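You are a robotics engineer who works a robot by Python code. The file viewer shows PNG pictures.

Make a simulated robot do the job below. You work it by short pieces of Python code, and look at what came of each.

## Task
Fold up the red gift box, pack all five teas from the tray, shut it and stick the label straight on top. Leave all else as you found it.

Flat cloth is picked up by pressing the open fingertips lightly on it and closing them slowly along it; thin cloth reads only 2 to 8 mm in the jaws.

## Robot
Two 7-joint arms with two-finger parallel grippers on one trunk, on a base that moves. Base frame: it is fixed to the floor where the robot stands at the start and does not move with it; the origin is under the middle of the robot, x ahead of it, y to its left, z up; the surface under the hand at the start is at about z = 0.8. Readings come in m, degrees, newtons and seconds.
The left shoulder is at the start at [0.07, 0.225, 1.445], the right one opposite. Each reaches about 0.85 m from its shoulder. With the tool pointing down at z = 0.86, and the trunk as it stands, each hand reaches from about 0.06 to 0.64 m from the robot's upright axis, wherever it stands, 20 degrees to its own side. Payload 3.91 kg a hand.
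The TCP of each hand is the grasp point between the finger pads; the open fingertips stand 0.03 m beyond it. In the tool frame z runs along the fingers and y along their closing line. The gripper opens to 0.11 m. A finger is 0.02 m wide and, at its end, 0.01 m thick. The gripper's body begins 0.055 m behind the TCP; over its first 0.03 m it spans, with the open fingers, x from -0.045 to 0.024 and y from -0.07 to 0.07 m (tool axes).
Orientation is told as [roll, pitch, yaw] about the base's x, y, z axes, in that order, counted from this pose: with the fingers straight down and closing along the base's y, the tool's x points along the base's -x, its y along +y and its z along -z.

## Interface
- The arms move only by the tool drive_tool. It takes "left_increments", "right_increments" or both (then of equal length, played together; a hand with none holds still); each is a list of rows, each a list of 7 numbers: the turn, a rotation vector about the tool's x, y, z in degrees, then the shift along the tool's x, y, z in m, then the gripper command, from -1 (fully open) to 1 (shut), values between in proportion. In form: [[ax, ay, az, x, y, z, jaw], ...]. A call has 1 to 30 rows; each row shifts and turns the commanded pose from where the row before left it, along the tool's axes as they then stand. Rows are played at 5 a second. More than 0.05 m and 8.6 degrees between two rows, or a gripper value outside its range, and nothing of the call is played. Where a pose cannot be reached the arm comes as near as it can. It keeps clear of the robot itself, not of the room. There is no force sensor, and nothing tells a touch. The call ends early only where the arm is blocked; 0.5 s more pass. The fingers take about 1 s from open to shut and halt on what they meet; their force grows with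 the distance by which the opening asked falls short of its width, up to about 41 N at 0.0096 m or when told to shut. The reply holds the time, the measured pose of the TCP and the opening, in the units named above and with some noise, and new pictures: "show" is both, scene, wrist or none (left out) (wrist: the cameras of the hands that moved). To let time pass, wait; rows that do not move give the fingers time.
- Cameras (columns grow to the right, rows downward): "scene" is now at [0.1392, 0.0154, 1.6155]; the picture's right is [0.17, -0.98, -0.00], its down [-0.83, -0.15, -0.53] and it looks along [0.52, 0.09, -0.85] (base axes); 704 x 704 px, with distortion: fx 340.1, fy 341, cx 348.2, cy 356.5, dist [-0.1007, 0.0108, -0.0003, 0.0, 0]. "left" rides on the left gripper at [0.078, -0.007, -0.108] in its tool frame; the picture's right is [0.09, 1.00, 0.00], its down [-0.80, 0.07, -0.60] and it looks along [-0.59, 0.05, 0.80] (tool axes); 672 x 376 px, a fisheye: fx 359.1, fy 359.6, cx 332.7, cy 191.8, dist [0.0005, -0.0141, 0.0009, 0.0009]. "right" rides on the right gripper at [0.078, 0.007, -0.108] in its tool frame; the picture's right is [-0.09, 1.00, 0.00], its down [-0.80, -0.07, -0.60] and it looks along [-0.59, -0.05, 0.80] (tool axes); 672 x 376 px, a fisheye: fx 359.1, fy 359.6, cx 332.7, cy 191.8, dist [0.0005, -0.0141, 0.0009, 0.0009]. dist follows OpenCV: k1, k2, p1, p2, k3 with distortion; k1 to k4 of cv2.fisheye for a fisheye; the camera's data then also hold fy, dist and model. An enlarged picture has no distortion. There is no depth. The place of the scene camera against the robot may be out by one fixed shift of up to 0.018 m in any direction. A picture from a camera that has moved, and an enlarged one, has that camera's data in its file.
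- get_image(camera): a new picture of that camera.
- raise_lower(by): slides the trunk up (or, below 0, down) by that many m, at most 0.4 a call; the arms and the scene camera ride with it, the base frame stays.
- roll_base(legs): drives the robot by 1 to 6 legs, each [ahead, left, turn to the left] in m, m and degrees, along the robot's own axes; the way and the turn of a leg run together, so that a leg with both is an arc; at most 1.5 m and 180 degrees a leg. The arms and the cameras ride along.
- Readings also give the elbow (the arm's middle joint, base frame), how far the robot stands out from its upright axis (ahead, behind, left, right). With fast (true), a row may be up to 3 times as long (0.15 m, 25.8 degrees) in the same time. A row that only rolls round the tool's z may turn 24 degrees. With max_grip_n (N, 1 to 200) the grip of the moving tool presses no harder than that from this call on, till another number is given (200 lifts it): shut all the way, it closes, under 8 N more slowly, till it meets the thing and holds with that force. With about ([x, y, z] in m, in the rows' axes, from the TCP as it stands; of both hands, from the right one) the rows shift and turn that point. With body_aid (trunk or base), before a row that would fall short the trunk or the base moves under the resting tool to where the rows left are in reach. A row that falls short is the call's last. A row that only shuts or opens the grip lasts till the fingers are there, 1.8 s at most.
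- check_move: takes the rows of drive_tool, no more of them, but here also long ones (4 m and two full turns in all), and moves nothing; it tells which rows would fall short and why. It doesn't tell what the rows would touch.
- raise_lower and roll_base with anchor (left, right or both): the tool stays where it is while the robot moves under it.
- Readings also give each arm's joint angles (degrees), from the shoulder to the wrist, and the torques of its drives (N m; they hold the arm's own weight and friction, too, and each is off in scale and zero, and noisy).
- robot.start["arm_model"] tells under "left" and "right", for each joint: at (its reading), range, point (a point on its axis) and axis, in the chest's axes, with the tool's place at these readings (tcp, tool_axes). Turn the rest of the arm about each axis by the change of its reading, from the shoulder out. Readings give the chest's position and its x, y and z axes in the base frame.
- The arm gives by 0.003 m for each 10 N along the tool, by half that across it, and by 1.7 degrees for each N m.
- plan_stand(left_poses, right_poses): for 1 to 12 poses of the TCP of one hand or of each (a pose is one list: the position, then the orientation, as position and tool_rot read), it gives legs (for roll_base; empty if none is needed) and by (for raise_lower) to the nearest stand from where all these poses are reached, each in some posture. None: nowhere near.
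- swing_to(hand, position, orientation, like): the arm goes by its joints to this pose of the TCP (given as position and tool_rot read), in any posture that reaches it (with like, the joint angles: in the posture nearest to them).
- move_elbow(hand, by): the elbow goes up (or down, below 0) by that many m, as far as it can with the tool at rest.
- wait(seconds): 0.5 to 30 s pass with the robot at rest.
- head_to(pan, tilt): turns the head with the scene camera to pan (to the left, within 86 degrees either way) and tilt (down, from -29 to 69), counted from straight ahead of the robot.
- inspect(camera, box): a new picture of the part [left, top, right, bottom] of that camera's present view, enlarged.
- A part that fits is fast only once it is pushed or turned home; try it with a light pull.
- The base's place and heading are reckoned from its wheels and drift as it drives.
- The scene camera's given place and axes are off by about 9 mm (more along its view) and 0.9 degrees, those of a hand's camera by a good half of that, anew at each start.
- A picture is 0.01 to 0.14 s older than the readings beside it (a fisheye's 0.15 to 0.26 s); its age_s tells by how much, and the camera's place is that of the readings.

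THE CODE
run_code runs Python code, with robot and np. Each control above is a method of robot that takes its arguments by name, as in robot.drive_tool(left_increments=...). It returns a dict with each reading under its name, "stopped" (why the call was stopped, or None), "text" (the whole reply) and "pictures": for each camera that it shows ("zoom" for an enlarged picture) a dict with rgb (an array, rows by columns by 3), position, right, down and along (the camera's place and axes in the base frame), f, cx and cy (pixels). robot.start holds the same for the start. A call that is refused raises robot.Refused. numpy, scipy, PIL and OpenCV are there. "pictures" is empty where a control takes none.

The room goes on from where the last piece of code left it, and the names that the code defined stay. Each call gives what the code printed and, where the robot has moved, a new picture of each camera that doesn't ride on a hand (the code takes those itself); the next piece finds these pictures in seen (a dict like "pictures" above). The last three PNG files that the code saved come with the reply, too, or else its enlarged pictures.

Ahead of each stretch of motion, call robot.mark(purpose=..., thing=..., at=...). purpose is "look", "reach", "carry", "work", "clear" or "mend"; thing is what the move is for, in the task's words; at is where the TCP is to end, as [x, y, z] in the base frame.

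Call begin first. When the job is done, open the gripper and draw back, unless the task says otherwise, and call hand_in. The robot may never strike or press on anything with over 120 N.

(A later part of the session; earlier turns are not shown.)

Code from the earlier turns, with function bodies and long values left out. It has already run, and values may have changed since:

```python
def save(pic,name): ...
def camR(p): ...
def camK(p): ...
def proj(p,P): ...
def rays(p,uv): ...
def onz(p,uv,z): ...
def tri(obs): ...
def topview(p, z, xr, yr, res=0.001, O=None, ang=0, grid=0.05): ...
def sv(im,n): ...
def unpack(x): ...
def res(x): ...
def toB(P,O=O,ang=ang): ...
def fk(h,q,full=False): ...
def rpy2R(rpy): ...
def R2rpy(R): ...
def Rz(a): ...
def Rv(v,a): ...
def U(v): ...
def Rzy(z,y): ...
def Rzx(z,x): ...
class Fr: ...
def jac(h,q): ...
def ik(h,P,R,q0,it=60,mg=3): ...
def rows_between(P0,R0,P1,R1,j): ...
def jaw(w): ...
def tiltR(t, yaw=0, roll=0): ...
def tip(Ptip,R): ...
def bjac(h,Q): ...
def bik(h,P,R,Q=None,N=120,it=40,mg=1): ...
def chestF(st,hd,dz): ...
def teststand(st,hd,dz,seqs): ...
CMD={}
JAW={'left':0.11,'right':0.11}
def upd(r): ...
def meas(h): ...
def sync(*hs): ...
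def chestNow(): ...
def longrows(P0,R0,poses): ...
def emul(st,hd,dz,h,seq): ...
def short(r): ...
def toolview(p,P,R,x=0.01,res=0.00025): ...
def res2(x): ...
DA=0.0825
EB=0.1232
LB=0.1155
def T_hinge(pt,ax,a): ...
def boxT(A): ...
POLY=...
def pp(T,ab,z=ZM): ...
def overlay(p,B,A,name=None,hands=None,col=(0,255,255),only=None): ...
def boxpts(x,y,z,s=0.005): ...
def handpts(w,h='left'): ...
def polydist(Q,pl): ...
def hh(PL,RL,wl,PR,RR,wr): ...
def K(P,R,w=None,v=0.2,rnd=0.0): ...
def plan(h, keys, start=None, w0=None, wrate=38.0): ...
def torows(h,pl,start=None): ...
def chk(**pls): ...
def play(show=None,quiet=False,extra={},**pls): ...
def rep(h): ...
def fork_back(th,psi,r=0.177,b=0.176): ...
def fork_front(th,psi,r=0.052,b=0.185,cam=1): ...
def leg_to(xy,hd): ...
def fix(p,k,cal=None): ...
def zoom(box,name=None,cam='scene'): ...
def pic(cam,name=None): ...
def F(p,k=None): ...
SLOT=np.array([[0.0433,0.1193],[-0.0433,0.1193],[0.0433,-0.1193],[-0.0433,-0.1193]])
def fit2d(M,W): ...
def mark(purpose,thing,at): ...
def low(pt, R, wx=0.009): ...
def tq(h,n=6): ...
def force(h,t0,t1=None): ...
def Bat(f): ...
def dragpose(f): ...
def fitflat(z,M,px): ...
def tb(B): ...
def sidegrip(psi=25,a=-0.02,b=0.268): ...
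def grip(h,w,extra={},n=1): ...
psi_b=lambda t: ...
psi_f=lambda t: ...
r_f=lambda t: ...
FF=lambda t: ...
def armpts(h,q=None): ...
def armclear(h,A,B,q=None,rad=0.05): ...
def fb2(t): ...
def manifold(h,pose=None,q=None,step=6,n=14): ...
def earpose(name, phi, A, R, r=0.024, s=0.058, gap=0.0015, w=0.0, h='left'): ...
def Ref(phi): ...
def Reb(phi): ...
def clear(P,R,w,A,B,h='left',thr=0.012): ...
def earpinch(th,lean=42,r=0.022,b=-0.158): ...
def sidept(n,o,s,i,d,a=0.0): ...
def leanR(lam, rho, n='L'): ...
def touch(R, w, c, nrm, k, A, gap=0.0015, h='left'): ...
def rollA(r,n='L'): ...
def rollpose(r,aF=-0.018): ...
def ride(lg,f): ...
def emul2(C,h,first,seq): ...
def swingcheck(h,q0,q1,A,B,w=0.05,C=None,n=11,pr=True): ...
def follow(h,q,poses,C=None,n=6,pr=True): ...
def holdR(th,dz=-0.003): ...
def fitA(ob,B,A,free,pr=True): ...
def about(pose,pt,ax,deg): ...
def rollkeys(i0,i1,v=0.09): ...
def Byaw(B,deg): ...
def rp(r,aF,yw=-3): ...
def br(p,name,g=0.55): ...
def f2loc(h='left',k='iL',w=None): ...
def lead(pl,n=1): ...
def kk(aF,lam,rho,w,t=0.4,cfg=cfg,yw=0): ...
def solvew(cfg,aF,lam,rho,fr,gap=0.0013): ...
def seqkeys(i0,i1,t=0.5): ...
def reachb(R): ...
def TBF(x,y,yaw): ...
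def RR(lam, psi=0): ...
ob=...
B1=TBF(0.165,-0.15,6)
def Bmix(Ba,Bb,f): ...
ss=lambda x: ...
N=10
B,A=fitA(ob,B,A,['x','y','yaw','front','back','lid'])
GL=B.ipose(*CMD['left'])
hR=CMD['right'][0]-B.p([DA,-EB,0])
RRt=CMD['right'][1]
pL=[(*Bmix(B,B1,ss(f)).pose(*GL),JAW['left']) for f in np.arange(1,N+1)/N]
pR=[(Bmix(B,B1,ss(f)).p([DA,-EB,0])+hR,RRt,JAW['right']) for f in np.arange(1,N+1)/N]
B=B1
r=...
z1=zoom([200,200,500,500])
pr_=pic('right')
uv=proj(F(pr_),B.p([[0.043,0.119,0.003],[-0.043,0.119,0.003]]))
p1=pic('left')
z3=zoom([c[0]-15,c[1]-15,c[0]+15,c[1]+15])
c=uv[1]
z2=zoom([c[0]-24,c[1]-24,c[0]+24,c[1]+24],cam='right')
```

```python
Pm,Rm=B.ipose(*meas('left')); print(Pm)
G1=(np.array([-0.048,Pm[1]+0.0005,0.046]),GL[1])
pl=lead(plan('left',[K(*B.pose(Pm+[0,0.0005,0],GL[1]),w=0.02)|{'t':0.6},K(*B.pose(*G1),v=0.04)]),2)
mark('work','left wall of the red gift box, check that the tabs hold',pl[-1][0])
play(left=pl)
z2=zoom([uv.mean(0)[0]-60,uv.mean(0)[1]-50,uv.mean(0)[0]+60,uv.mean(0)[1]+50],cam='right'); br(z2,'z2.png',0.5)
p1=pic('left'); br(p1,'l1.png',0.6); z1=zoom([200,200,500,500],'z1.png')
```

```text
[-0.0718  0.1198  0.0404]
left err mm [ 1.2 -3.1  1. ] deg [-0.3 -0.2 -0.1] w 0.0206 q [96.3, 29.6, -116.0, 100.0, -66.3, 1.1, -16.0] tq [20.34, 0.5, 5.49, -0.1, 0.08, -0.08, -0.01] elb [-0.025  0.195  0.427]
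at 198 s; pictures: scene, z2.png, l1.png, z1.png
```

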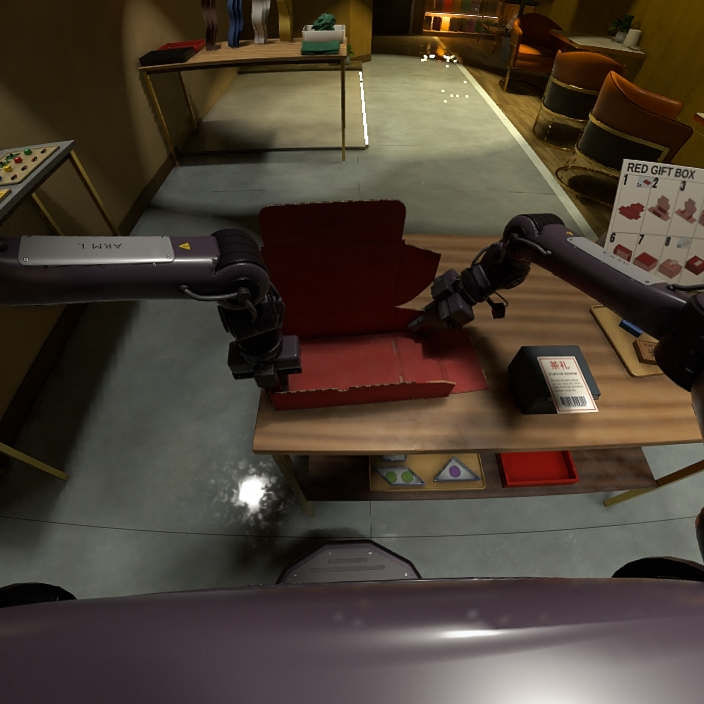

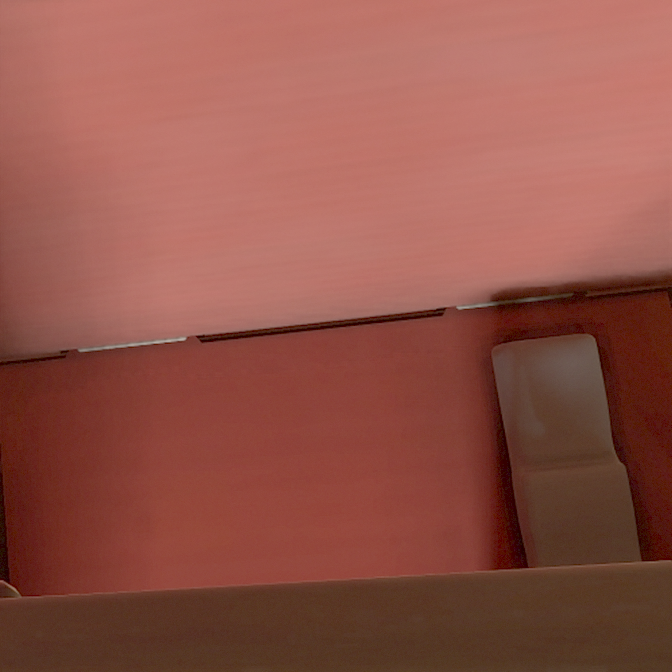

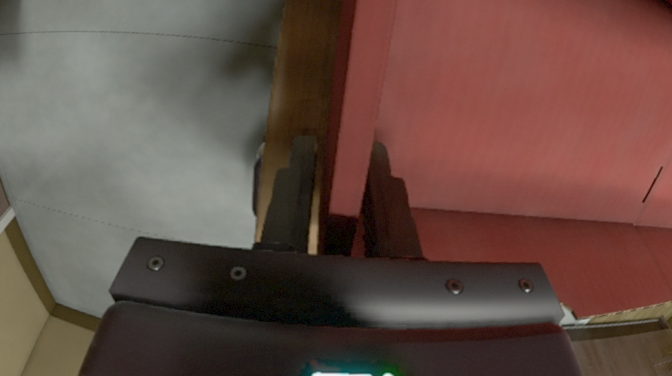

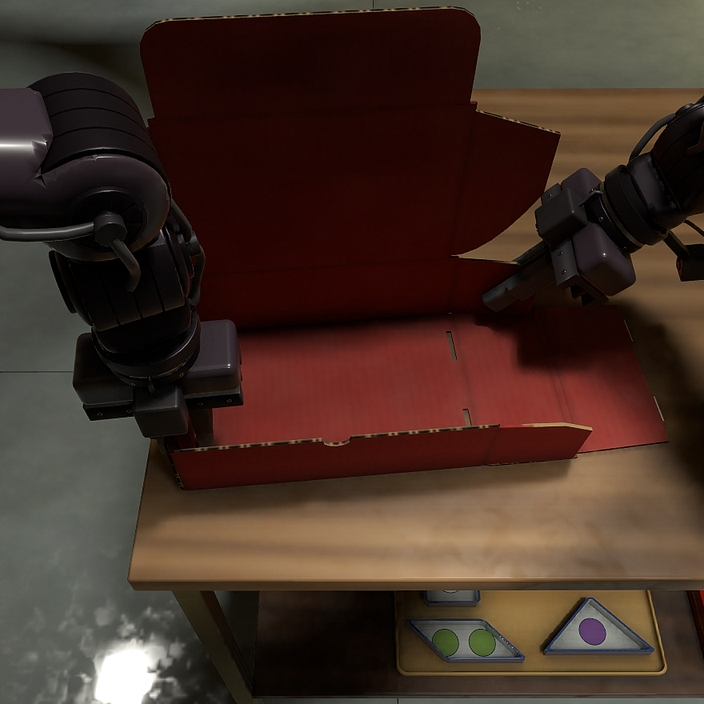

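```python
mark('work','left wall of the red gift box, hold it',CMD['left'][0])
print(grip('left',0.0,extra={'max_grip_n':35})); rep('left')
z1=zoom([200,200,500,500])
ob=[(z1,'base',SLOT[2],(451,345)),(z1,'iR',(0.0433,-0.2885),(629,331)),(z1,'iR',(-0.0433,-0.2885),(658,407)),(z1,'iR',(-0.0765,-0.2865),(667,442)),
    (z1,'front',(-0.16,-EB),(498,426)),(z1,'lid',(0.162,-LB),(452,256)),(z1,'dR',(0.289,-0.184),(560,131)),(z1,'lid',(0.32,-LB),(476,102)),(z1,'front',(-0.16,EB),(176,451)),(z1,'lid',(0.32,LB),(148,121))]
B,A=fitA(ob,B,A,['x','y','yaw','front','back','lid']); overlay(F(z1),B,A,'z1o.png')
print(B.ipose(*meas('left'))[0]); print(B.ipose(*meas('right')))
def earang(name,P,R,w,A,lo,gap=0.002):
    # smallest fold >= lo at which the ear is clear of the fingers
    f=handpts(w,'right')['fing']@R.T+P
    for phi in np.arange(lo,181,1.5):
        T=boxT(A|{name:phi})[name]
        if polydist((f-T[:3,3])@T[:3,:3],POLY[name]).min()>gap: return phi
    return 181
def earsim(pl,A,st={'ebR':8,'efR':0}):
    st=dict(st); mx=dict(st)
    for P,R,w in pl:
        P,R=B.ipose(P,R); f=handpts(w,'right')['fing']@R.T+P
        for n in st:
            phi=earang(n,P,R,w,A,st[n]); mx[n]=max(mx[n],phi)
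            while phi-1.5>0.49*mx[n]:
                T=boxT(A|{n:phi-1.5})[n]
                if polydist((f-T[:3,3])@T[:3,:3],POLY[n]).min()<=0.002: break
                phi-=1.5
            st[n]=phi
        c=clear(P,R,w,A|st,B,'right',0.012); print(np.round(P+0.03*R[:,2],3),round(w,3),st,{k:v for k,v in c.items() if k not in('fing:ebR','fing:efR','fing:table','fing:base','fing:oR','fing:sR','fing:iR')})
def EK(a,b,z,lam,yw,w,v=0.08,rnd=0.008): return K(*B.pose(*tip([a,b,z],Rz(yw)@RR(lam))),w=w,v=v,rnd=rnd)
ek=[EK(0.032,-0.150,0.019,40,0,0.042),EK(0.0,-0.135,0.016,25,0,0.08),EK(-0.002,-0.122,0.014,14,0,0.084),EK(-0.012,-0.205,0.013,5,-6,0.095,0.12),EK(-0.042,-0.228,0.013,3,-12,0.11,0.1),EK(-0.044,-0.196,0.013,2,-12,0.11),EK(-0.012,-0.193,0.012,0,-10,0.11),EK(0,-0.175,0.012,0,0,0.1),EK(0,-0.123,0.011,0,0,0.096),EK(0,-0.068,0.011,0,0,0.096)]
pE=plan('right',ek); print(len(pE),chk(right=pE)); earsim(pE[1:],A|{'back':86},{'ebR':25,'efR':0})
```

```text
0.009
left err mm [ 0.5  0.5 -0.4] deg [ 0.6 -0.2 -0.1] w 0.009 q [96.3, 29.1, -116.1, 99.7, -66.9, 1.3, -16.0] tq [21.52, -0.64, 6.1, -1.22, 0.53, -0.25, 0.27] elb [-0.023  0.196  0.428]
(array([ 0.167 , -0.1504]), np.float64(5.22)) z 0.8010 rp [0. 0.] {'back': 91.3, 'front': 83.6, 'efL': 90.0, 'lid': -1.4, 'ebL': 90.0, 'oL': 90.0, 'sL': 90.0, 'iL': 90.0} res [ 1 -1  0  0  0  1  2 -1  1 -1 -1  0  1  1  0  0 -6  0 -1 -1]
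[-0.0512  0.1209  0.0456]
(array([ 0.0727, -0.1784,  0.0466]), array([[-0.1095, -0.9922,  0.0592],
       [-0.7456,  0.1214,  0.6553],
       [-0.6574,  0.0276, -0.7531]]))
24 every row is in reach
[ 0.04  -0.151  0.019] 0.033 {'ebR': np.float64(77.5), 'efR': np.float64(0.0)} {'body:dR': 9.7}
[ 0.026 -0.147  0.018] 0.05 {'ebR': np.float64(68.5), 'efR': np.float64(0.0)} {'body:dR': 3.4}
[ 0.013 -0.141  0.017] 0.065 {'ebR': np.float64(80.5), 'efR': np.float64(0.0)} {'body:dR': 8.1}
[ 0.002 -0.135  0.016] 0.08 {'ebR': np.float64(91.0), 'efR': np.float64(0.0)} {}
[-0.001 -0.126  0.014] 0.083 {'ebR': np.float64(106.0), 'efR': np.float64(0.0)} {}
[-0.004 -0.136  0.014] 0.086 {'ebR': np.float64(88.0), 'efR': np.float64(0.0)} {}
[-0.007 -0.161  0.013] 0.089 {'ebR': np.float64(59.5), 'efR': np.float64(0.0)} {}
[-0.01  -0.185  0.013] 0.092 {'ebR': np.float64(52.0), 'efR': np.float64(0.0)} {}
[-0.015 -0.207  0.013] 0.097 {'ebR': np.float64(52.0), 'efR': np.float64(0.0)} {}
[-0.031 -0.22   0.013] 0.105 {'ebR': np.float64(52.0), 'efR': np.float64(4.5)} {}
[-0.042 -0.223  0.013] 0.11 {'ebR': np.float64(52.0), 'efR': np.float64(3.0)} {}
[-0.043 -0.208  0.013] 0.11 {'ebR': np.float64(52.0), 'efR': np.float64(3.0)} {}
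[-0.04  -0.196  0.013] 0.11 {'ebR': np.float64(52.0), 'efR': np.float64(3.0)} {}
[-0.025 -0.194  0.012] 0.11 {'ebR': np.float64(52.0), 'efR': np.float64(18.0)} {}
[-0.011 -0.19   0.012] 0.109 {'ebR': np.float64(52.0), 'efR': np.float64(31.5)} {}
[-0.002 -0.177  0.012] 0.101 {'ebR': np.float64(52.0), 'efR': np.float64(43.5)} {}
[ 0.    -0.162  0.012] 0.099 {'ebR': np.float64(55.0), 'efR': np.float64(58.5)} {}
[ 0.    -0.147  0.011] 0.098 {'ebR': np.float64(74.5), 'efR': np.float64(75.0)} {}
[ 0.    -0.131  0.011] 0.097 {'ebR': np.float64(101.5), 'efR': np.float64(102.0)} {}
[-0.    -0.115  0.011] 0.096 {'ebR': np.float64(134.5), 'efR': np.float64(132.0)} {}
[ 0.    -0.099  0.011] 0.096 {'ebR': np.float64(151.0), 'efR': np.float64(148.5)} {}
[ 0.    -0.084  0.011] 0.096 {'ebR': np.float64(158.5), 'efR': np.float64(157.5)} {}
[ 0.    -0.068  0.011] 0.096 {'ebR': np.float64(163.0), 'efR': np.float64(162.0)} {}
at 199 s; pictures: scene, z1o.png
```

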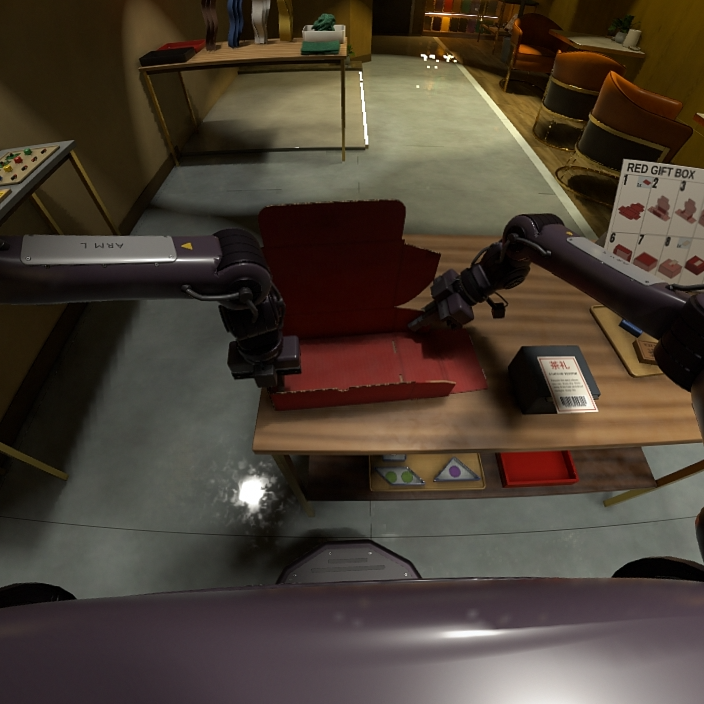

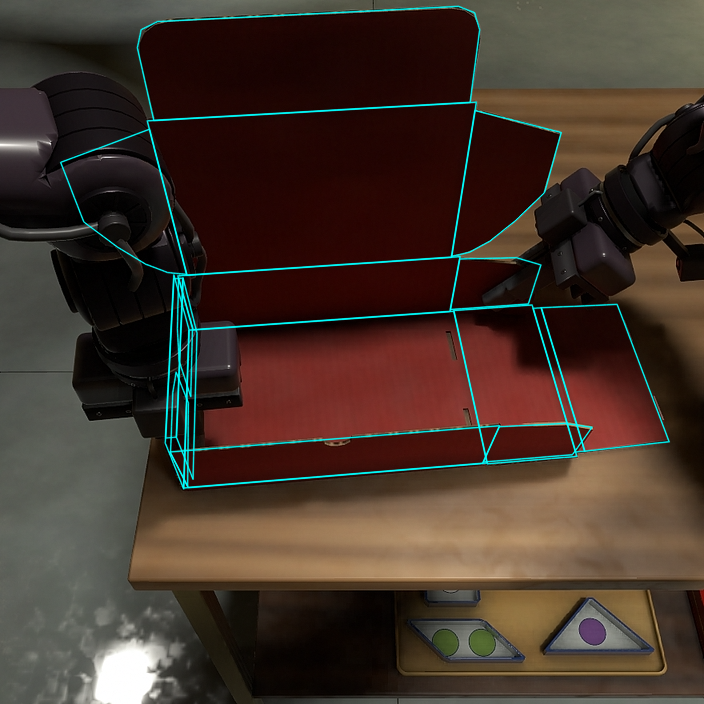

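```python
ek=[EK(0.056,-0.157,0.022,41,-5,0.05)|{'t':0.8},EK(0.022,-0.151,0.019,40,0,0.06,0.07),EK(0.0,-0.136,0.016,30,0,0.08,0.07),EK(-0.002,-0.123,0.014,18,0,0.084,0.06),EK(-0.010,-0.212,0.013,5,-7,0.092,0.11),EK(-0.044,-0.233,0.013,3,-12,0.11,0.08),EK(-0.046,-0.196,0.013,2,-12,0.11,0.07),EK(-0.012,-0.193,0.012,0,-10,0.11,0.07),EK(0,-0.172,0.012,0,0,0.1,0.07)]
pE=plan('right',ek); print(len(pE),chk(right=pE)); earsim(pE[4:],A|{'back':86},{'ebR':35,'efR':0})
mark('work','right ears of the red gift box',pE[-1][0])
r=play(right=lead(pE)); rep('left')
z1=zoom([200,200,500,500],'z1.png'); pr_=pic('right'); br(pr_,'r0.png',0.6)
```

```text
24 every row is in reach
[ 0.044 -0.155  0.021] 0.053 {'ebR': np.float64(32.0), 'efR': np.float64(0.0)} {}
[ 0.03  -0.152  0.02 ] 0.058 {'ebR': np.float64(53.0), 'efR': np.float64(0.0)} {'body:dR': 10.4}
[ 0.018 -0.148  0.018] 0.064 {'ebR': np.float64(68.0), 'efR': np.float64(0.0)} {'body:dR': 4.9}
[ 0.008 -0.141  0.017] 0.073 {'ebR': np.float64(80.0), 'efR': np.float64(0.0)} {}
[ 0.    -0.134  0.016] 0.081 {'ebR': np.float64(90.5), 'efR': np.float64(0.0)} {}
[-0.002 -0.126  0.014] 0.083 {'ebR': np.float64(104.0), 'efR': np.float64(0.0)} {}
[-0.003 -0.137  0.014] 0.085 {'ebR': np.float64(87.5), 'efR': np.float64(0.0)} {}
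[-0.005 -0.159  0.013] 0.087 {'ebR': np.float64(60.5), 'efR': np.float64(0.0)} {}
[-0.007 -0.182  0.013] 0.089 {'ebR': np.float64(51.5), 'efR': np.float64(0.0)} {}
[-0.009 -0.205  0.013] 0.091 {'ebR': np.float64(51.5), 'efR': np.float64(0.0)} {}
[-0.019 -0.218  0.013] 0.097 {'ebR': np.float64(51.5), 'efR': np.float64(0.0)} {}
[-0.032 -0.226  0.013] 0.104 {'ebR': np.float64(51.5), 'efR': np.float64(0.0)} {}
[-0.043 -0.23   0.013] 0.11 {'ebR': np.float64(51.5), 'efR': np.float64(0.0)} {}
[-0.045 -0.218  0.013] 0.11 {'ebR': np.float64(51.5), 'efR': np.float64(0.0)} {}
[-0.046 -0.205  0.013] 0.11 {'ebR': np.float64(51.5), 'efR': np.float64(0.0)} {}
[-0.041 -0.196  0.013] 0.11 {'ebR': np.float64(51.5), 'efR': np.float64(0.0)} {}
[-0.028 -0.194  0.012] 0.11 {'ebR': np.float64(51.5), 'efR': np.float64(13.5)} {}
[-0.015 -0.193  0.012] 0.11 {'ebR': np.float64(51.5), 'efR': np.float64(27.0)} {}
[-0.007 -0.184  0.012] 0.106 {'ebR': np.float64(51.5), 'efR': np.float64(37.5)} {}
[-0.    -0.172  0.012] 0.1 {'ebR': np.float64(51.5), 'efR': np.float64(49.5)} {}
right err mm [ 1.2 -3.6  1.5] deg [ 0.2 -0.1  0.1] w 0.0998 q [92.1, 32.2, -110.1, 84.8, -70.9, 3.3, 49.9] tq [16.82, -0.83, 5.71, -0.01, 0.4, -0.05, 0.14] elb [ 0.001 -0.528  0.399]
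left err mm [1.5 0.2 0.3] deg [0.3 0.  0.7] w 0.0089 q [97.8, 29.3, -116.3, 100.4, -67.0, 2.5, -14.8] tq [20.16, -1.38, 5.99, -0.17, 0.42, 0.07, -0.25] elb [-0.026  0.194  0.425]
at 205 s; pictures: scene, z1.png, r0.png
```

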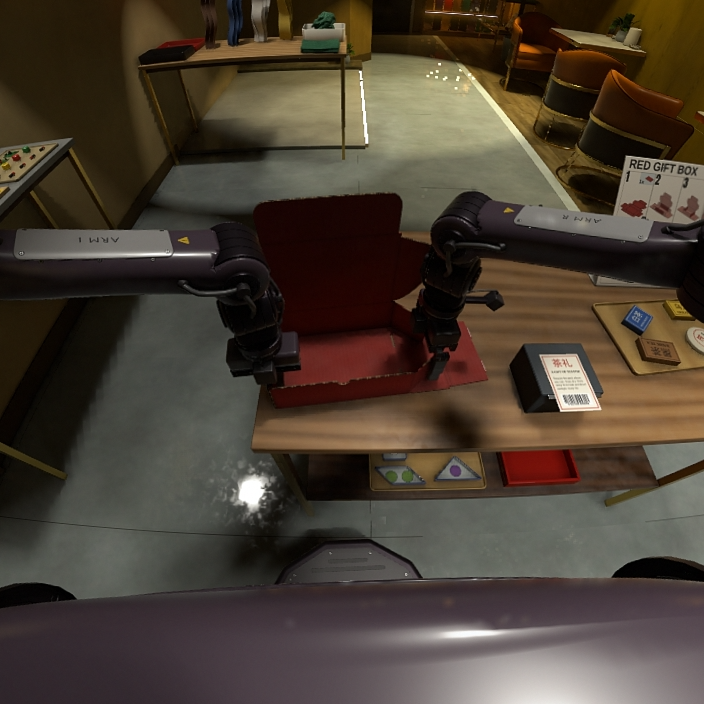

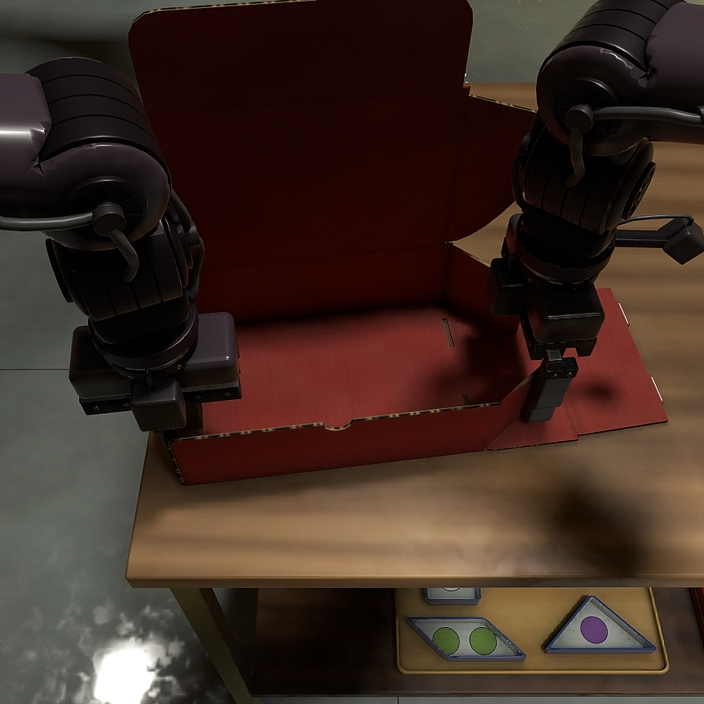

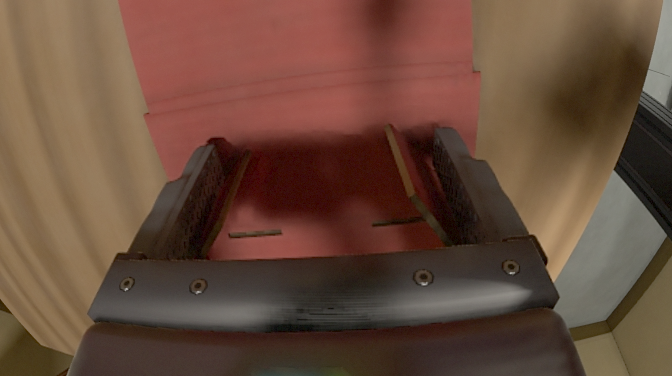

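```python
ob=[(z1,'base',SLOT[2],(448,332)),(z1,'iR',(0.0433,-0.2885),(625,315)),(z1,'iR',(-0.0433,-0.2885),(657,388)),(z1,'iR',(-0.0765,-0.2865),(667,421)),
    (z1,'front',(-0.16,-EB),(498,403)),(z1,'lid',(0.162,-LB),(448,241)),(z1,'lid',(0.32,-LB),(468,87)),(z1,'front',(-0.16,EB),(171,440)),(z1,'front',(-DA,EB),(183,484)),
    (pr_,'base',SLOT[2],(255,234)),(pr_,'base',SLOT[3],(397,222))]
B2,A2=fitA(ob,B,A,['x','y','yaw','front','back','lid']); print(B2.ipose(*meas('right')), B2.ipose(*meas('left'))[0])
```

```text
(array([ 0.1707, -0.1483]), np.float64(7.37)) z 0.8010 rp [0. 0.] {'back': 89.6, 'front': 88.3, 'efL': 90.0, 'lid': 1.7, 'ebL': 90.0, 'oL': 90.0, 'sL': 90.0, 'iL': 90.0} res [ 0  0 -1 -1 -1  2  1  1  1  0 -3  0  1  0 -2  0  5  0 -3  1  0  0]
(array([-0.0085, -0.1768,  0.0435]), array([[-0.0351, -0.9994,  0.0019],
       [-0.9994,  0.0351,  0.0034],
       [-0.0035, -0.0017, -1.    ]])) [-0.0496  0.1209  0.0463]
at 205 s; pictures: none, as the robot has not moved
```

```python
B,A=B2,A2
ek=[EK(-0.002,-0.14,0.011,0,0,0.098,0.06),EK(-0.001,-0.069,0.011,0,0,0.098,0.06)]
pE=plan('right',ek); mark('work','right ears of the red gift box',pE[-1][0])
r=play(right=pE); rep('left')
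z1=zoom([260,260,460,460]); br(z1,'z1.png',0.7); pr_=pic('right'); br(pr_,'r0.png',0.6)
```

```text
right err mm [ 2.6 -1.5 -0. ] deg [ 0.3 -0.2 -0. ] w 0.098 q [88.9, 15.9, -107.2, 75.9, -72.4, 3.0, 55.6] tq [17.74, -0.22, 5.48, 0.35, 0.14, 0.01, 0.08] elb [ 0.024 -0.45   0.391]
left err mm [ 1.6 -0.1  0.4] deg [0.4 0.  0.5] w 0.0089 q [97.0, 29.0, -116.8, 99.9, -66.3, 1.9, -15.1] tq [21.2, 0.09, 6.17, 0.03, 0.39, -0.03, -0.08] elb [-0.021  0.193  0.427]
at 207 s; pictures: scene, z1.png, r0.png
```

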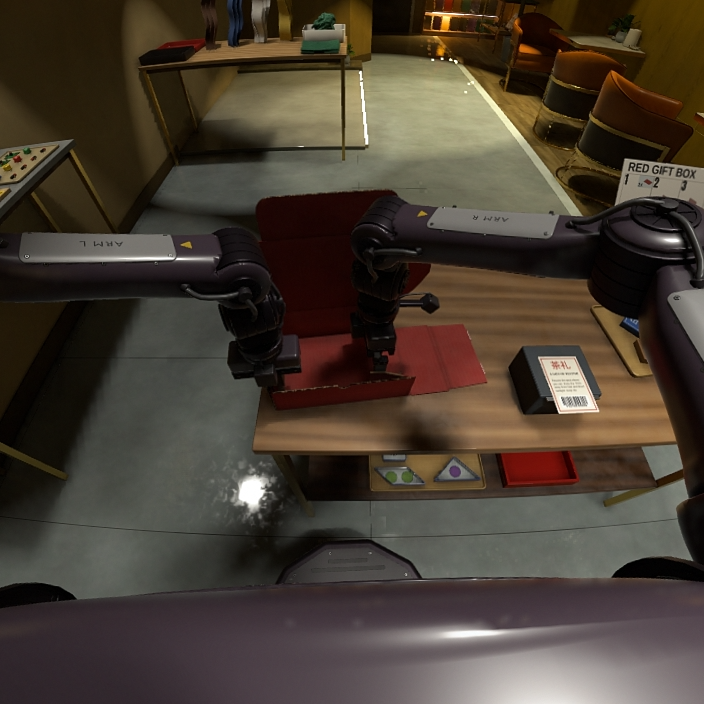

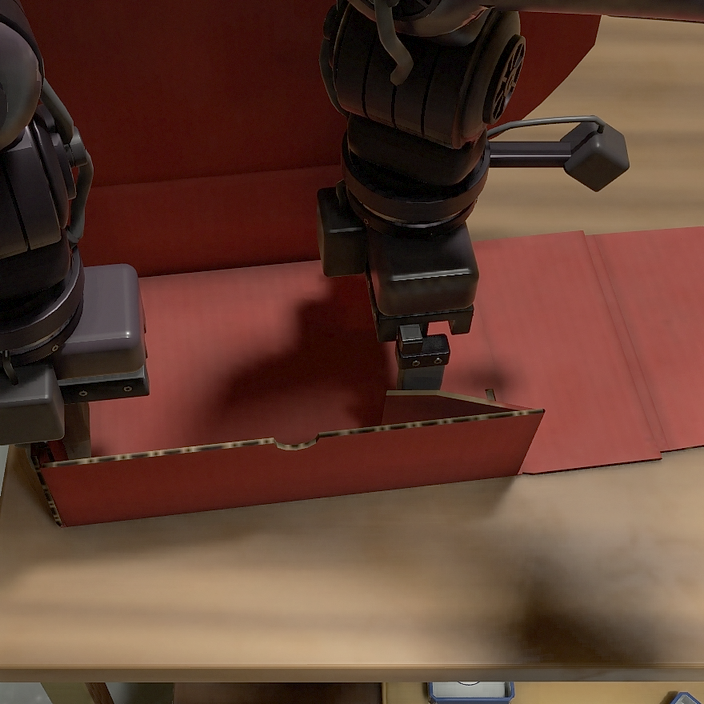

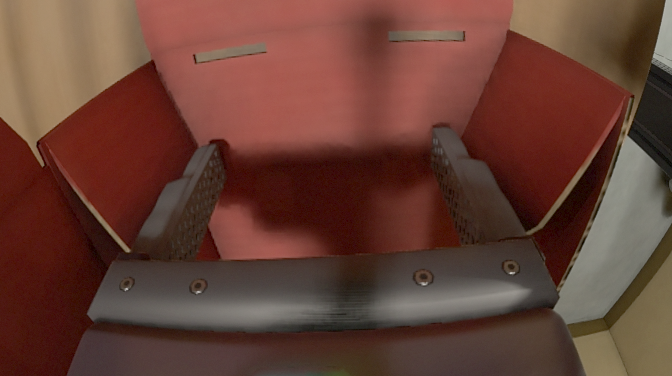

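```python
ob=[(pr_,'base',SLOT[2],(230,52)),(pr_,'base',SLOT[3],(427,36)),(pr_,'back',(0.16,-EB),(40,143)),(pr_,'front',(-0.16,-EB),(632,97)),
    (pr_,'ebR',(0.1544,-0.175),(128,249)),(pr_,'efR',(-0.1544,-0.175),(541,226)),
    (z1,'efR',(-0.1423,-0.1995),(387,391)),(z1,'efR',(-0.1544,-0.175),(455,395)),(z1,'front',(-0.16,-EB),(544,410)),(z1,'front',(-0.16,EB),(43,466)),(z1,'front',(-DA,EB),(62,525)),(z1,'front',(-DA,-EB),(519,474)),(z1,'oR',(0.0833,-0.204),(585,231)),(z1,'oR',(-0.0833,-0.204),(661,458))]
B2,A2=fitA(ob,B,A|{'ebR':160,'efR':160},['x','y','yaw','front','back','ebR','efR']); print(B2.ipose(*meas('right'))[0])
overlay(F(pr_),B2,A2,'r0o.png')
```

```text
(array([ 0.1693, -0.1484]), np.float64(7.2)) z 0.8010 rp [0. 0.] {'back': 93.5, 'front': 85.5, 'efL': 90.0, 'lid': 1.7, 'ebL': 90.0, 'oL': 90.0, 'sL': 90.0, 'iL': 90.0, 'ebR': 171.2, 'efR': 158.7} res [ -5  -1  -2  -2   0  -2   1  -1   0   1  -1   0   3   2 -15  -2   0   1  -3   0   5   1  -1   0  -1  -1   0   2]
[ 0.0035 -0.0699  0.041 ]
at 207 s; pictures: r0o.png
```

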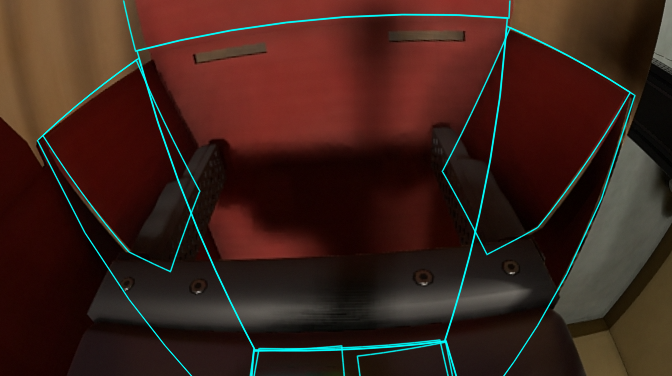

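```python
ob=[(pr_,'base',SLOT[2],(230,52)),(pr_,'base',SLOT[3],(427,36)),(pr_,'back',(0.16,-EB),(40,143)),(pr_,'front',(-0.16,-EB),(632,97)),
    (pr_,'ebR',(0.1544,-0.175),(128,249)),(pr_,'efR',(-0.1544,-0.175),(541,226)),(pr_,'ebR',(0.0855,-0.1232),(153,62)),(pr_,'efR',(-0.0855,-0.1232),(509,31)),(pr_,'ebR',(0.0855,-0.175),(189,130)),(pr_,'efR',(-0.0855,-0.175),(470,112))]
B3,A3=fitA(ob[:8],B,A|{'ebR':160,'efR':160},['x','y','yaw','front','back','ebR','efR']); print(B3.ipose(*meas('right'))[0])
pE=plan('right',[EK(-0.0025,-0.069,0.011,0,0,0.103)|{'t':0.6}])
r=play(right=lead(pE,2)); upd(robot.wait(seconds=5.5))
z1=zoom([260,260,460,460]); br(z1,'z1.png',0.7); pr_=pic('right'); br(pr_,'r0.png',0.6)
```

```text
(array([ 0.1647, -0.1478]), np.float64(7.42)) z 0.8010 rp [0. 0.] {'back': 90.4, 'front': 89.1, 'efL': 90.0, 'lid': 1.7, 'ebL': 90.0, 'oL': 90.0, 'sL': 90.0, 'iL': 90.0, 'ebR': 172.1, 'efR': 162.0} res [-2  0  1 -1  0  0  0  0  0  3  0  1 -4  0  3 -1]
[ 0.0078 -0.0711  0.041 ]
right err mm [ 1.6 -1.5  1.5] deg [ 0.3 -0.1 -0. ] w 0.103 q [88.9, 16.1, -107.1, 76.4, -72.5, 2.8, 55.9] tq [17.81, 0.14, 5.21, 0.18, -0.05, -0.07, 0.02] elb [ 0.026 -0.452  0.394]
at 214 s; pictures: scene, z1.png, r0.png
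```

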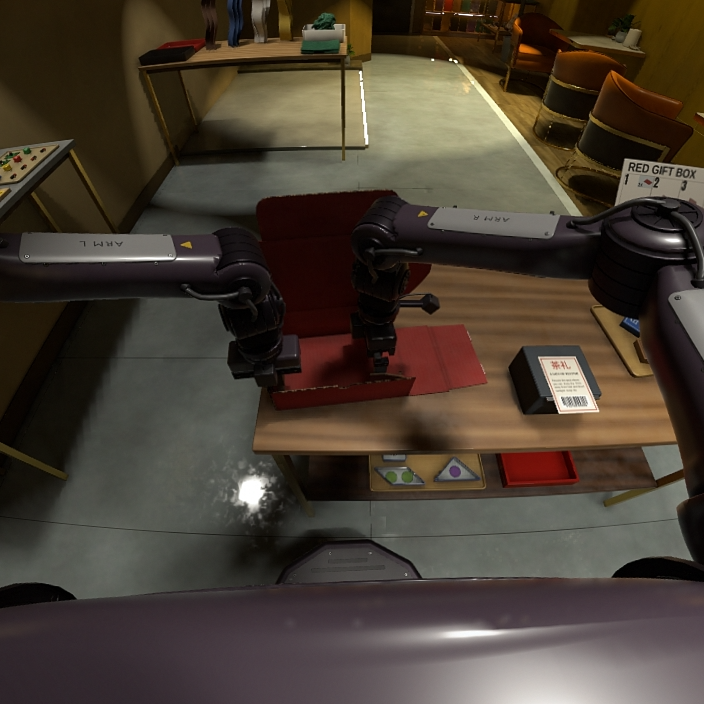

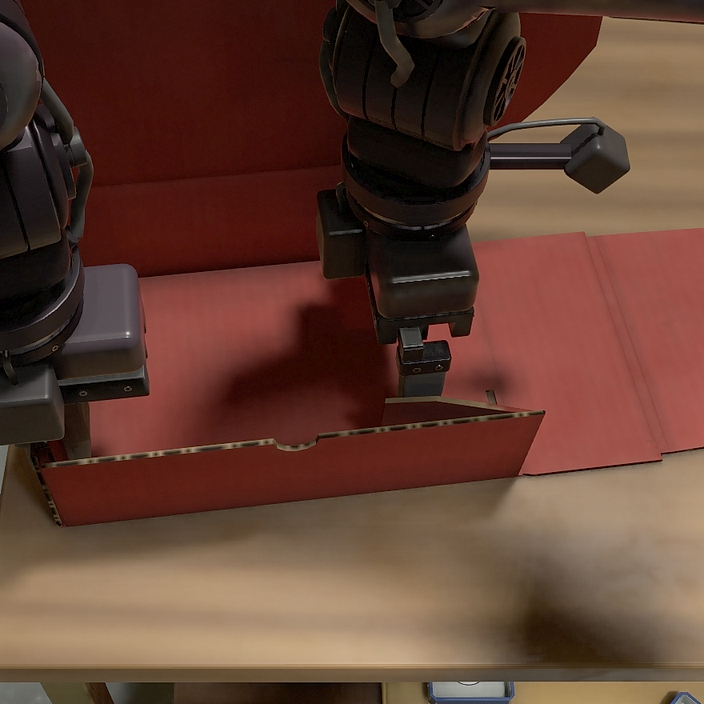

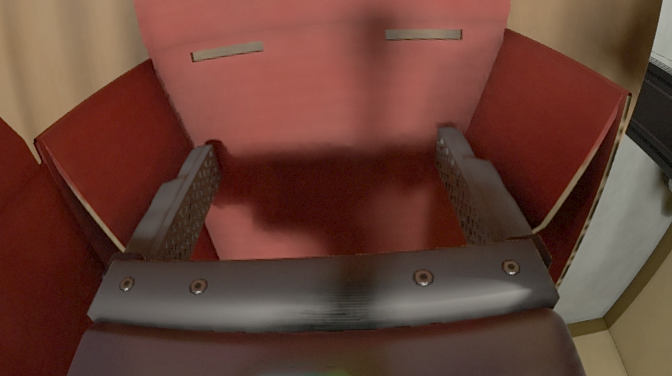

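```python
B=Fr(B2.p([-0.002,0,0]),B2.ang-0.1); A=A2|{'back':90,'front':86,'ebR':97,'efR':94}
def touchR(cfg,lam,w,a=0.0,gap=0.002,rho=0):
    o,s,i,d=cfg; Ax=rollA(cfg,'R'); R=Rv([0,1,0],-rho)@RR(lam,90); c,nrm=sidept('R',o,s,i,d,a)
    sy=np.sign(R[1,1]); off=R@[0,sy*(w/2+0.005),0.027]
    f=handpts(w,'right')['fing']; f=f[f[:,1]*sy>=0]@R.T-off; T=boxT(Ax)['iR']
    for dd in np.arange(0.05,0.0,-0.0005):
        if polydist((f+c+nrm*dd-T[:3,3])@T[:3,:3],POLY['iR']).min()<gap: break
    return c+nrm*dd-off,R
def solvewR(cfg,lam,a=0.0,gap=0.002):
    T=boxT(rollA(cfg,'R'))
    for w in np.arange(0.1,0.005,-0.001):
        P,R=touchR(cfg,lam,w,a); sy=np.sign(R[1,1]); f=handpts(w,'right')['fing']; f=f[f[:,1]*sy<0]@R.T+P
        if min(polydist((f-T[k][:3,3])@T[k][:3,:3],POLY[k]).min() for k in('oR','sR'))<gap: return w
    return 0.005
def BK(a,b,z,lam,psi,w,v=0.12,rnd=0.015): return K(*B.pose(*tip([a,b,z],RR(lam,psi))),w=w,v=v,rnd=rnd)
out=[BK(-0.002,-0.15,0.014,0,0,0.1,0.1),BK(-0.003,-0.21,0.03,12,15,0.07),BK(0,-0.30,0.035,35,70,0.0),BK(0,-0.326,0.016,42,90,0.0)]
pO=plan('right',out,wrate=42); print(len(pO),chk(right=pO))
for P,R,w in pO[3:]: g=B.ipose(P,R); print(np.round(g[0]+0.03*g[1][:,2],3),round(w,3),clear(*g,w,A,B,'right',0.02))
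RS=[((14,0,0,.056),42,0),((28,0,0,.056),42,0),((44,1,1,.056),41,0),((60,2,2,.056),38,0.01),((75,3,3,.056),34,0.03),((89,5,5,.056),30,0.05),((92,22,9,.056),26,0.065),((92,45,11,.055),22,0.07),((91,66,15,.054),19,0.07),((90,78,26,.053),15,None),((90,85,42,.053),10,None),((90,89,58,.054),5,None),((90,90,72,.055),1,None)]
GS=[]
for c,l,w in RS:
    ws=solvewR(c,l); w=ws if w is None else w; G=touchR(c,l,w); GS.append((G,w)); print(c,l,round(w,3),round(ws,3),np.round(G[0],3),clear(*G,w,A|rollA(c,'R'),B,'right',0.015),round(hh(*B.ipose(*CMD['left']),0.01,*G,w),3))
print(robot.check_move(right_increments=longrows(*CMD['right'],[(k['P'],k['R']) for k in out]+[B.pose(*G) for G,w in GS]))['text'])
```

```text
17 every row is in reach
[-0.002 -0.147  0.014] 0.1 {'fing:base': 16.7, 'fing:back': 19.7, 'fing:efR': 13.8, 'fing:ebR': 14.9, 'fing:dR': 15.7, 'fing:oR': 13.1, 'fing:table': 14.4, 'body:lid': 12.0, 'body:dR': 12.0}
[-0.002 -0.167  0.018] 0.092 {'fing:oR': 16.0, 'fing:table': 17.2, 'body:lid': 19.5, 'body:dR': 8.5}
[-0.003 -0.187  0.024] 0.081 {'fing:oR': 19.9, 'fing:sR': 19.9, 'body:dR': 5.3}
[-0.003 -0.205  0.028] 0.071 {'body:dR': 18.8}
[-0.003 -0.22   0.03 ] 0.061 {}
[-0.003 -0.233  0.031] 0.052 {}
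[-0.003 -0.246  0.031] 0.042 {'fing:iR': 19.8}
[-0.003 -0.258  0.032] 0.033 {'fing:iR': 19.9}
[-0.002 -0.27   0.033] 0.023 {}
[-0.001 -0.283  0.034] 0.013 {}
[-0.001 -0.295  0.034] 0.004 {}
[-0.    -0.306  0.03 ] 0.0 {}
[-0.    -0.316  0.023] 0.0 {'fing:table': 16.2, 'body:disp': 19.1}
[-0.    -0.326  0.016] 0.0 {'fing:table': 9.3, 'body:disp': 17.3}
(14, 0, 0, 0.056) 42 0 0.005 [ 0.    -0.292  0.027] {'fing:iR': 1.6, 'fing:table': 0.0, 'body:disp': 12.6} 0.327
(28, 0, 0, 0.056) 42 0 0.005 [ 0.    -0.282  0.067] {'fing:iR': 1.9, 'body:disp': 13.3} 0.309
(44, 1, 1, 0.056) 41 0 0.005 [ 0.    -0.254  0.113] {'fing:iR': 1.6} 0.277
(60, 2, 2, 0.056) 38 0.01 0.005 [ 0.    -0.225  0.137] {'fing:iR': 2.0} 0.245
(75, 3, 3, 0.056) 34 0.03 0.005 [ 0.    -0.196  0.149] {'fing:iR': 1.7} 0.209
(89, 5, 5, 0.056) 30 0.05 0.005 [ 0.    -0.166  0.151] {'fing:iR': 1.7} 0.171
(92, 22, 9, 0.056) 26 0.065 0.005 [ 0.    -0.142  0.144] {'fing:iR': 1.9} 0.141
(92, 45, 11, 0.055) 22 0.07 0.005 [ 0.    -0.122  0.128] {'fing:iR': 1.7} 0.12
(91, 66, 15, 0.054) 19 0.07 0.061 [ 0.    -0.112  0.107] {'fing:oR': 9.7, 'fing:sR': 13.0, 'fing:iR': 1.6} 0.111
(90, 78, 26, 0.053) 15 0.06 0.06 [ 0.    -0.107  0.091] {'fing:efR': 10.2, 'fing:ebR': 13.7, 'fing:oR': 1.1, 'fing:sR': 7.3, 'fing:iR': 2.0} 0.104
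(90, 85, 42, 0.053) 10 0.053 0.053 [ 0.    -0.108  0.074] {'fing:efR': 10.8, 'fing:ebR': 14.4, 'fing:oR': 1.8, 'fing:sR': 8.6, 'fing:iR': 1.8} 0.099
(90, 89, 58, 0.054) 5 0.041 0.041 [ 0.    -0.111  0.062] {'fing:efR': 10.8, 'fing:ebR': 14.5, 'fing:oR': 1.9, 'fing:sR': 6.1, 'fing:iR': 1.7} 0.096
(90, 90, 72, 0.055) 1 0.029 0.029 [ 0.    -0.115  0.055] {'fing:efR': 10.8, 'fing:ebR': 13.5, 'fing:oR': 1.8, 'fing:sR': 3.0, 'fing:iR': 1.8} 0.096
every row is in reach
at 214 s; pictures: scene
```

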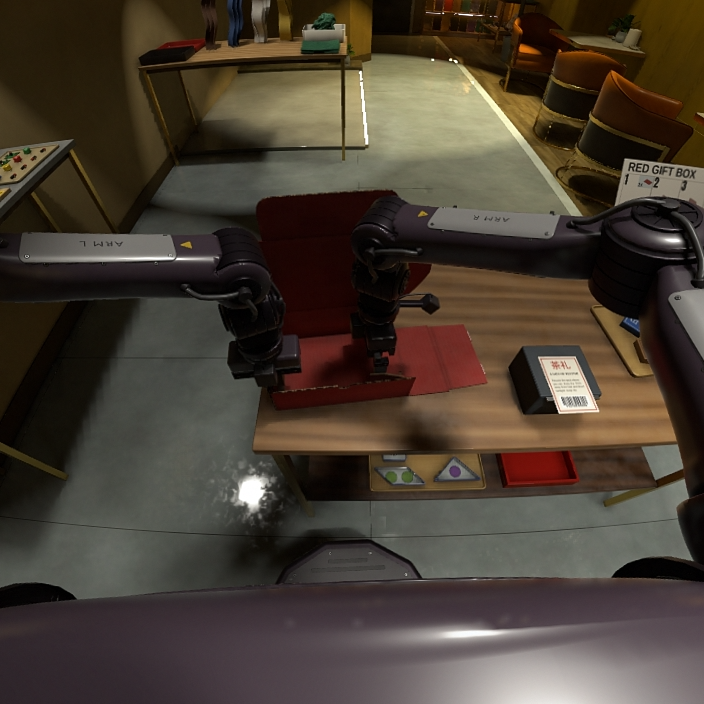

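```python
out=[BK(-0.002,-0.145,0.014,0,0,0.1,0.1),BK(-0.012,-0.21,0.03,14,8,0.07),BK(0.005,-0.30,0.035,35,68,0.0),BK(0.01,-0.324,0.017,42,90,0.0)]
pO=plan('right',out,wrate=42)
for P,R,w in pO[3:8]+pO[-2:]: g=B.ipose(P,R); print(np.round(g[0]+0.03*g[1][:,2],3),round(w,3),clear(*g,w,A,B,'right',0.02))
mark('reach','right side wall of the red gift box',pO[-1][0])
r=play(right=pO); rep('left')
z1=zoom([220,170,560,510],'z1.png'); pr_=pic('right'); br(pr_,'r0.png',0.6); z2=zoom([330,270,490,430]); br(z2,'z2.png',0.6)
```

```text
[-0.002 -0.147  0.015] 0.1 {'fing:base': 16.6, 'fing:efR': 13.4, 'fing:ebR': 14.7, 'fing:dR': 16.5, 'fing:oR': 13.6, 'fing:table': 14.8, 'body:lid': 12.6, 'body:dR': 12.6}
[-0.005 -0.165  0.019] 0.091 {'fing:oR': 16.4, 'fing:table': 17.7, 'body:dR': 12.7}
[-0.008 -0.185  0.024] 0.081 {'body:dR': 13.9}
[-0.011 -0.203  0.028] 0.072 {'body:dR': 18.6}
[-0.011 -0.217  0.03 ] 0.063 {}
[ 0.008 -0.316  0.023] 0.0 {'fing:table': 16.1}
[ 0.01  -0.324  0.017] 0.0 {'fing:table': 10.3}
right err mm [ 0.6 -2.6 -1.5] deg [0.  0.1 0.1] w 0.0 q [80.0, 42.2, -108.4, 40.7, -69.8, 55.5, 86.3] tq [17.1, 1.79, 3.38, -1.05, -0.13, 0.77, 0.06] elb [-0.031 -0.572  0.36 ]
left err mm [ 1.1 -1.5  0.8] deg [0.4 0.  0.4] w 0.0089 q [97.0, 29.0, -116.8, 99.8, -66.2, 1.8, -15.3] tq [20.87, -0.12, 5.69, -0.42, 0.08, -0.07, 0.01] elb [-0.021  0.193  0.427]
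at 218 s; pictures: scene, z1.png, r0.png, z2.png
```

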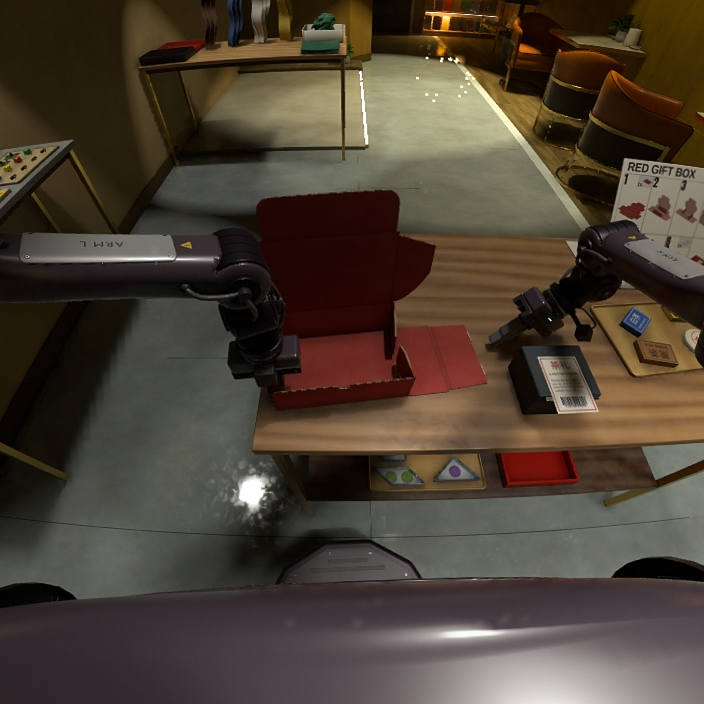

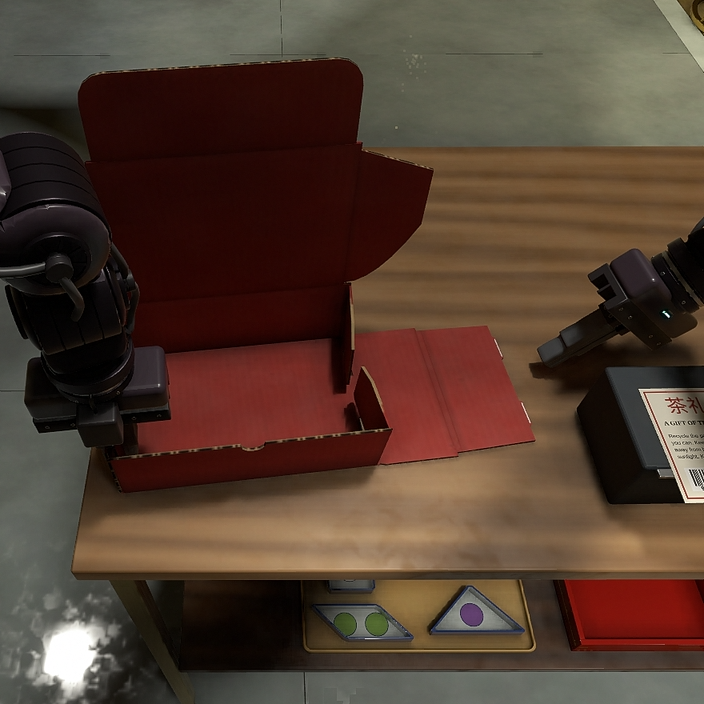

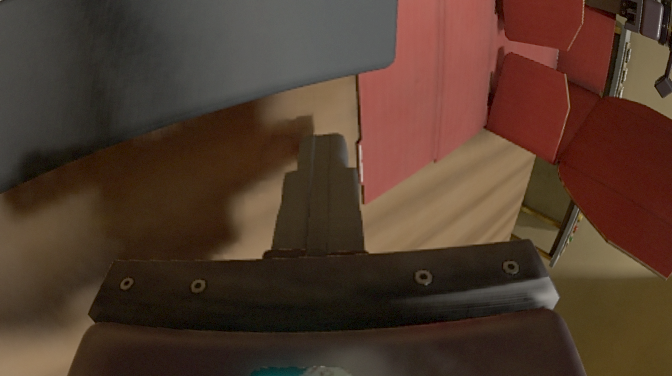

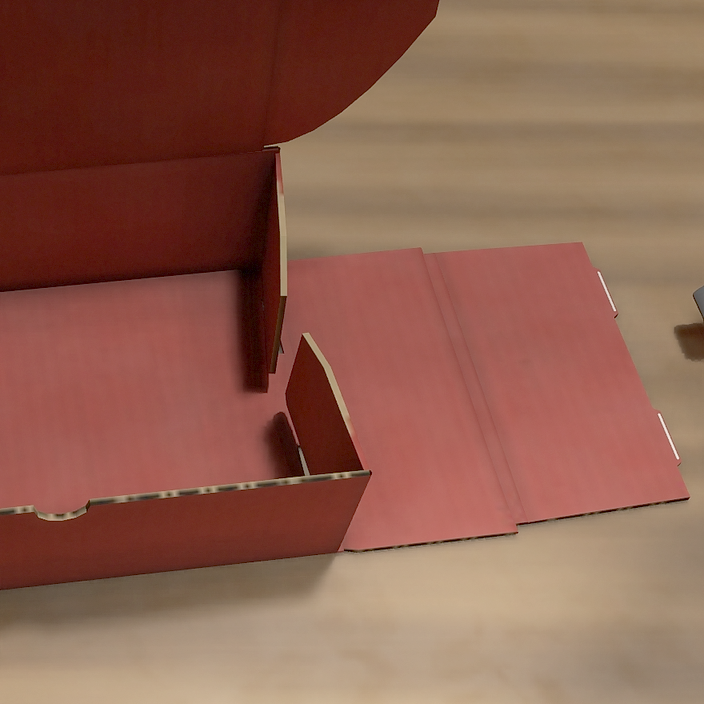

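```python
ob=[(z2,'ebR',(0.1423,-0.1995),(273,372)),(z2,'ebR',(0.1544,-0.175),(284,295)),(z2,'ebR',(0.0855,-0.1995),(266,391)),(z2,'back',(0.16,-EB),(278,150)),
    (z2,'efR',(-0.1423,-0.1995),(305,334)),(z2,'efR',(-0.0855,-0.1995),(286,395)),(z2,'front',(-0.16,-EB),(370,472)),
    (z1,'iR',(0.0765,-0.2865),(487,326)),(z1,'iR',(-0.0765,-0.2865),(535,441)),(z1,'oR',(0.0833,-0.204),(414,328)),(z1,'oR',(-0.0833,-0.204),(457,456)),
    (z1,'dR',(0.289,-0.184),(433,169)),(z1,'lid',(0.32,-LB),(362,143)),(z1,'lid',(0.32,LB),(85,162)),(z1,'front',(-0.16,EB),(111,459)),(z1,'front',(-DA,EB),(122,491)),
    (pr_,'iR',(0.0765,-0.2865),(364,204)),(pr_,'oR',(0.0833,-0.204),(436,160)),(pr_,'back',(0.16,-EB),(557,163)),(pr_,'dR',(0.23,-0.184),(610,241)),(pr_,'dR',(0.289,-0.184),(666,277))]
B2,A2=fitA(ob,B,A,['x','y','yaw','front','back','lid','ebR','efR'])
overlay(F(pr_),B2,A2,'r0o.png'); overlay(F(z1),B2,A2,'z1o.png')
T=boxT(A2)['dR']; print(pp(T,POLY['dR'])); print(B2.ipose(*meas('left'))[0])
```

```text
(array([ 0.1708, -0.1491]), np.float64(6.84)) z 0.8010 rp [0. 0.] {'back': 102.6, 'front': 84.0, 'efL': 90.0, 'lid': -26.8, 'ebL': 90.0, 'oL': 90.0, 'sL': 90.0, 'iL': 90.0, 'ebR': 101.3, 'efR': 96.2} res [  5 -20   0  -4  -6   7  11  34   0   0   1   1  -1   1   0  -1   0  -1   0  -1   0  -1  -1   3  -3   0   1   1  -2   0   2  -1  -2   3  -1   3   1
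  -7   0  -3  -1   2]
[[ 0.0656 -0.1155  0.0788]
 [ 0.0666 -0.131   0.0827]
 [ 0.0696 -0.147   0.0943]
 [ 0.075  -0.165   0.1157]
 [ 0.0823 -0.184   0.1448]
 [ 0.0968 -0.184   0.2019]
 [ 0.1027 -0.1155  0.2252]]
[-0.0508  0.1196  0.0468]
at 218 s; pictures: r0o.png, z1o.png
```

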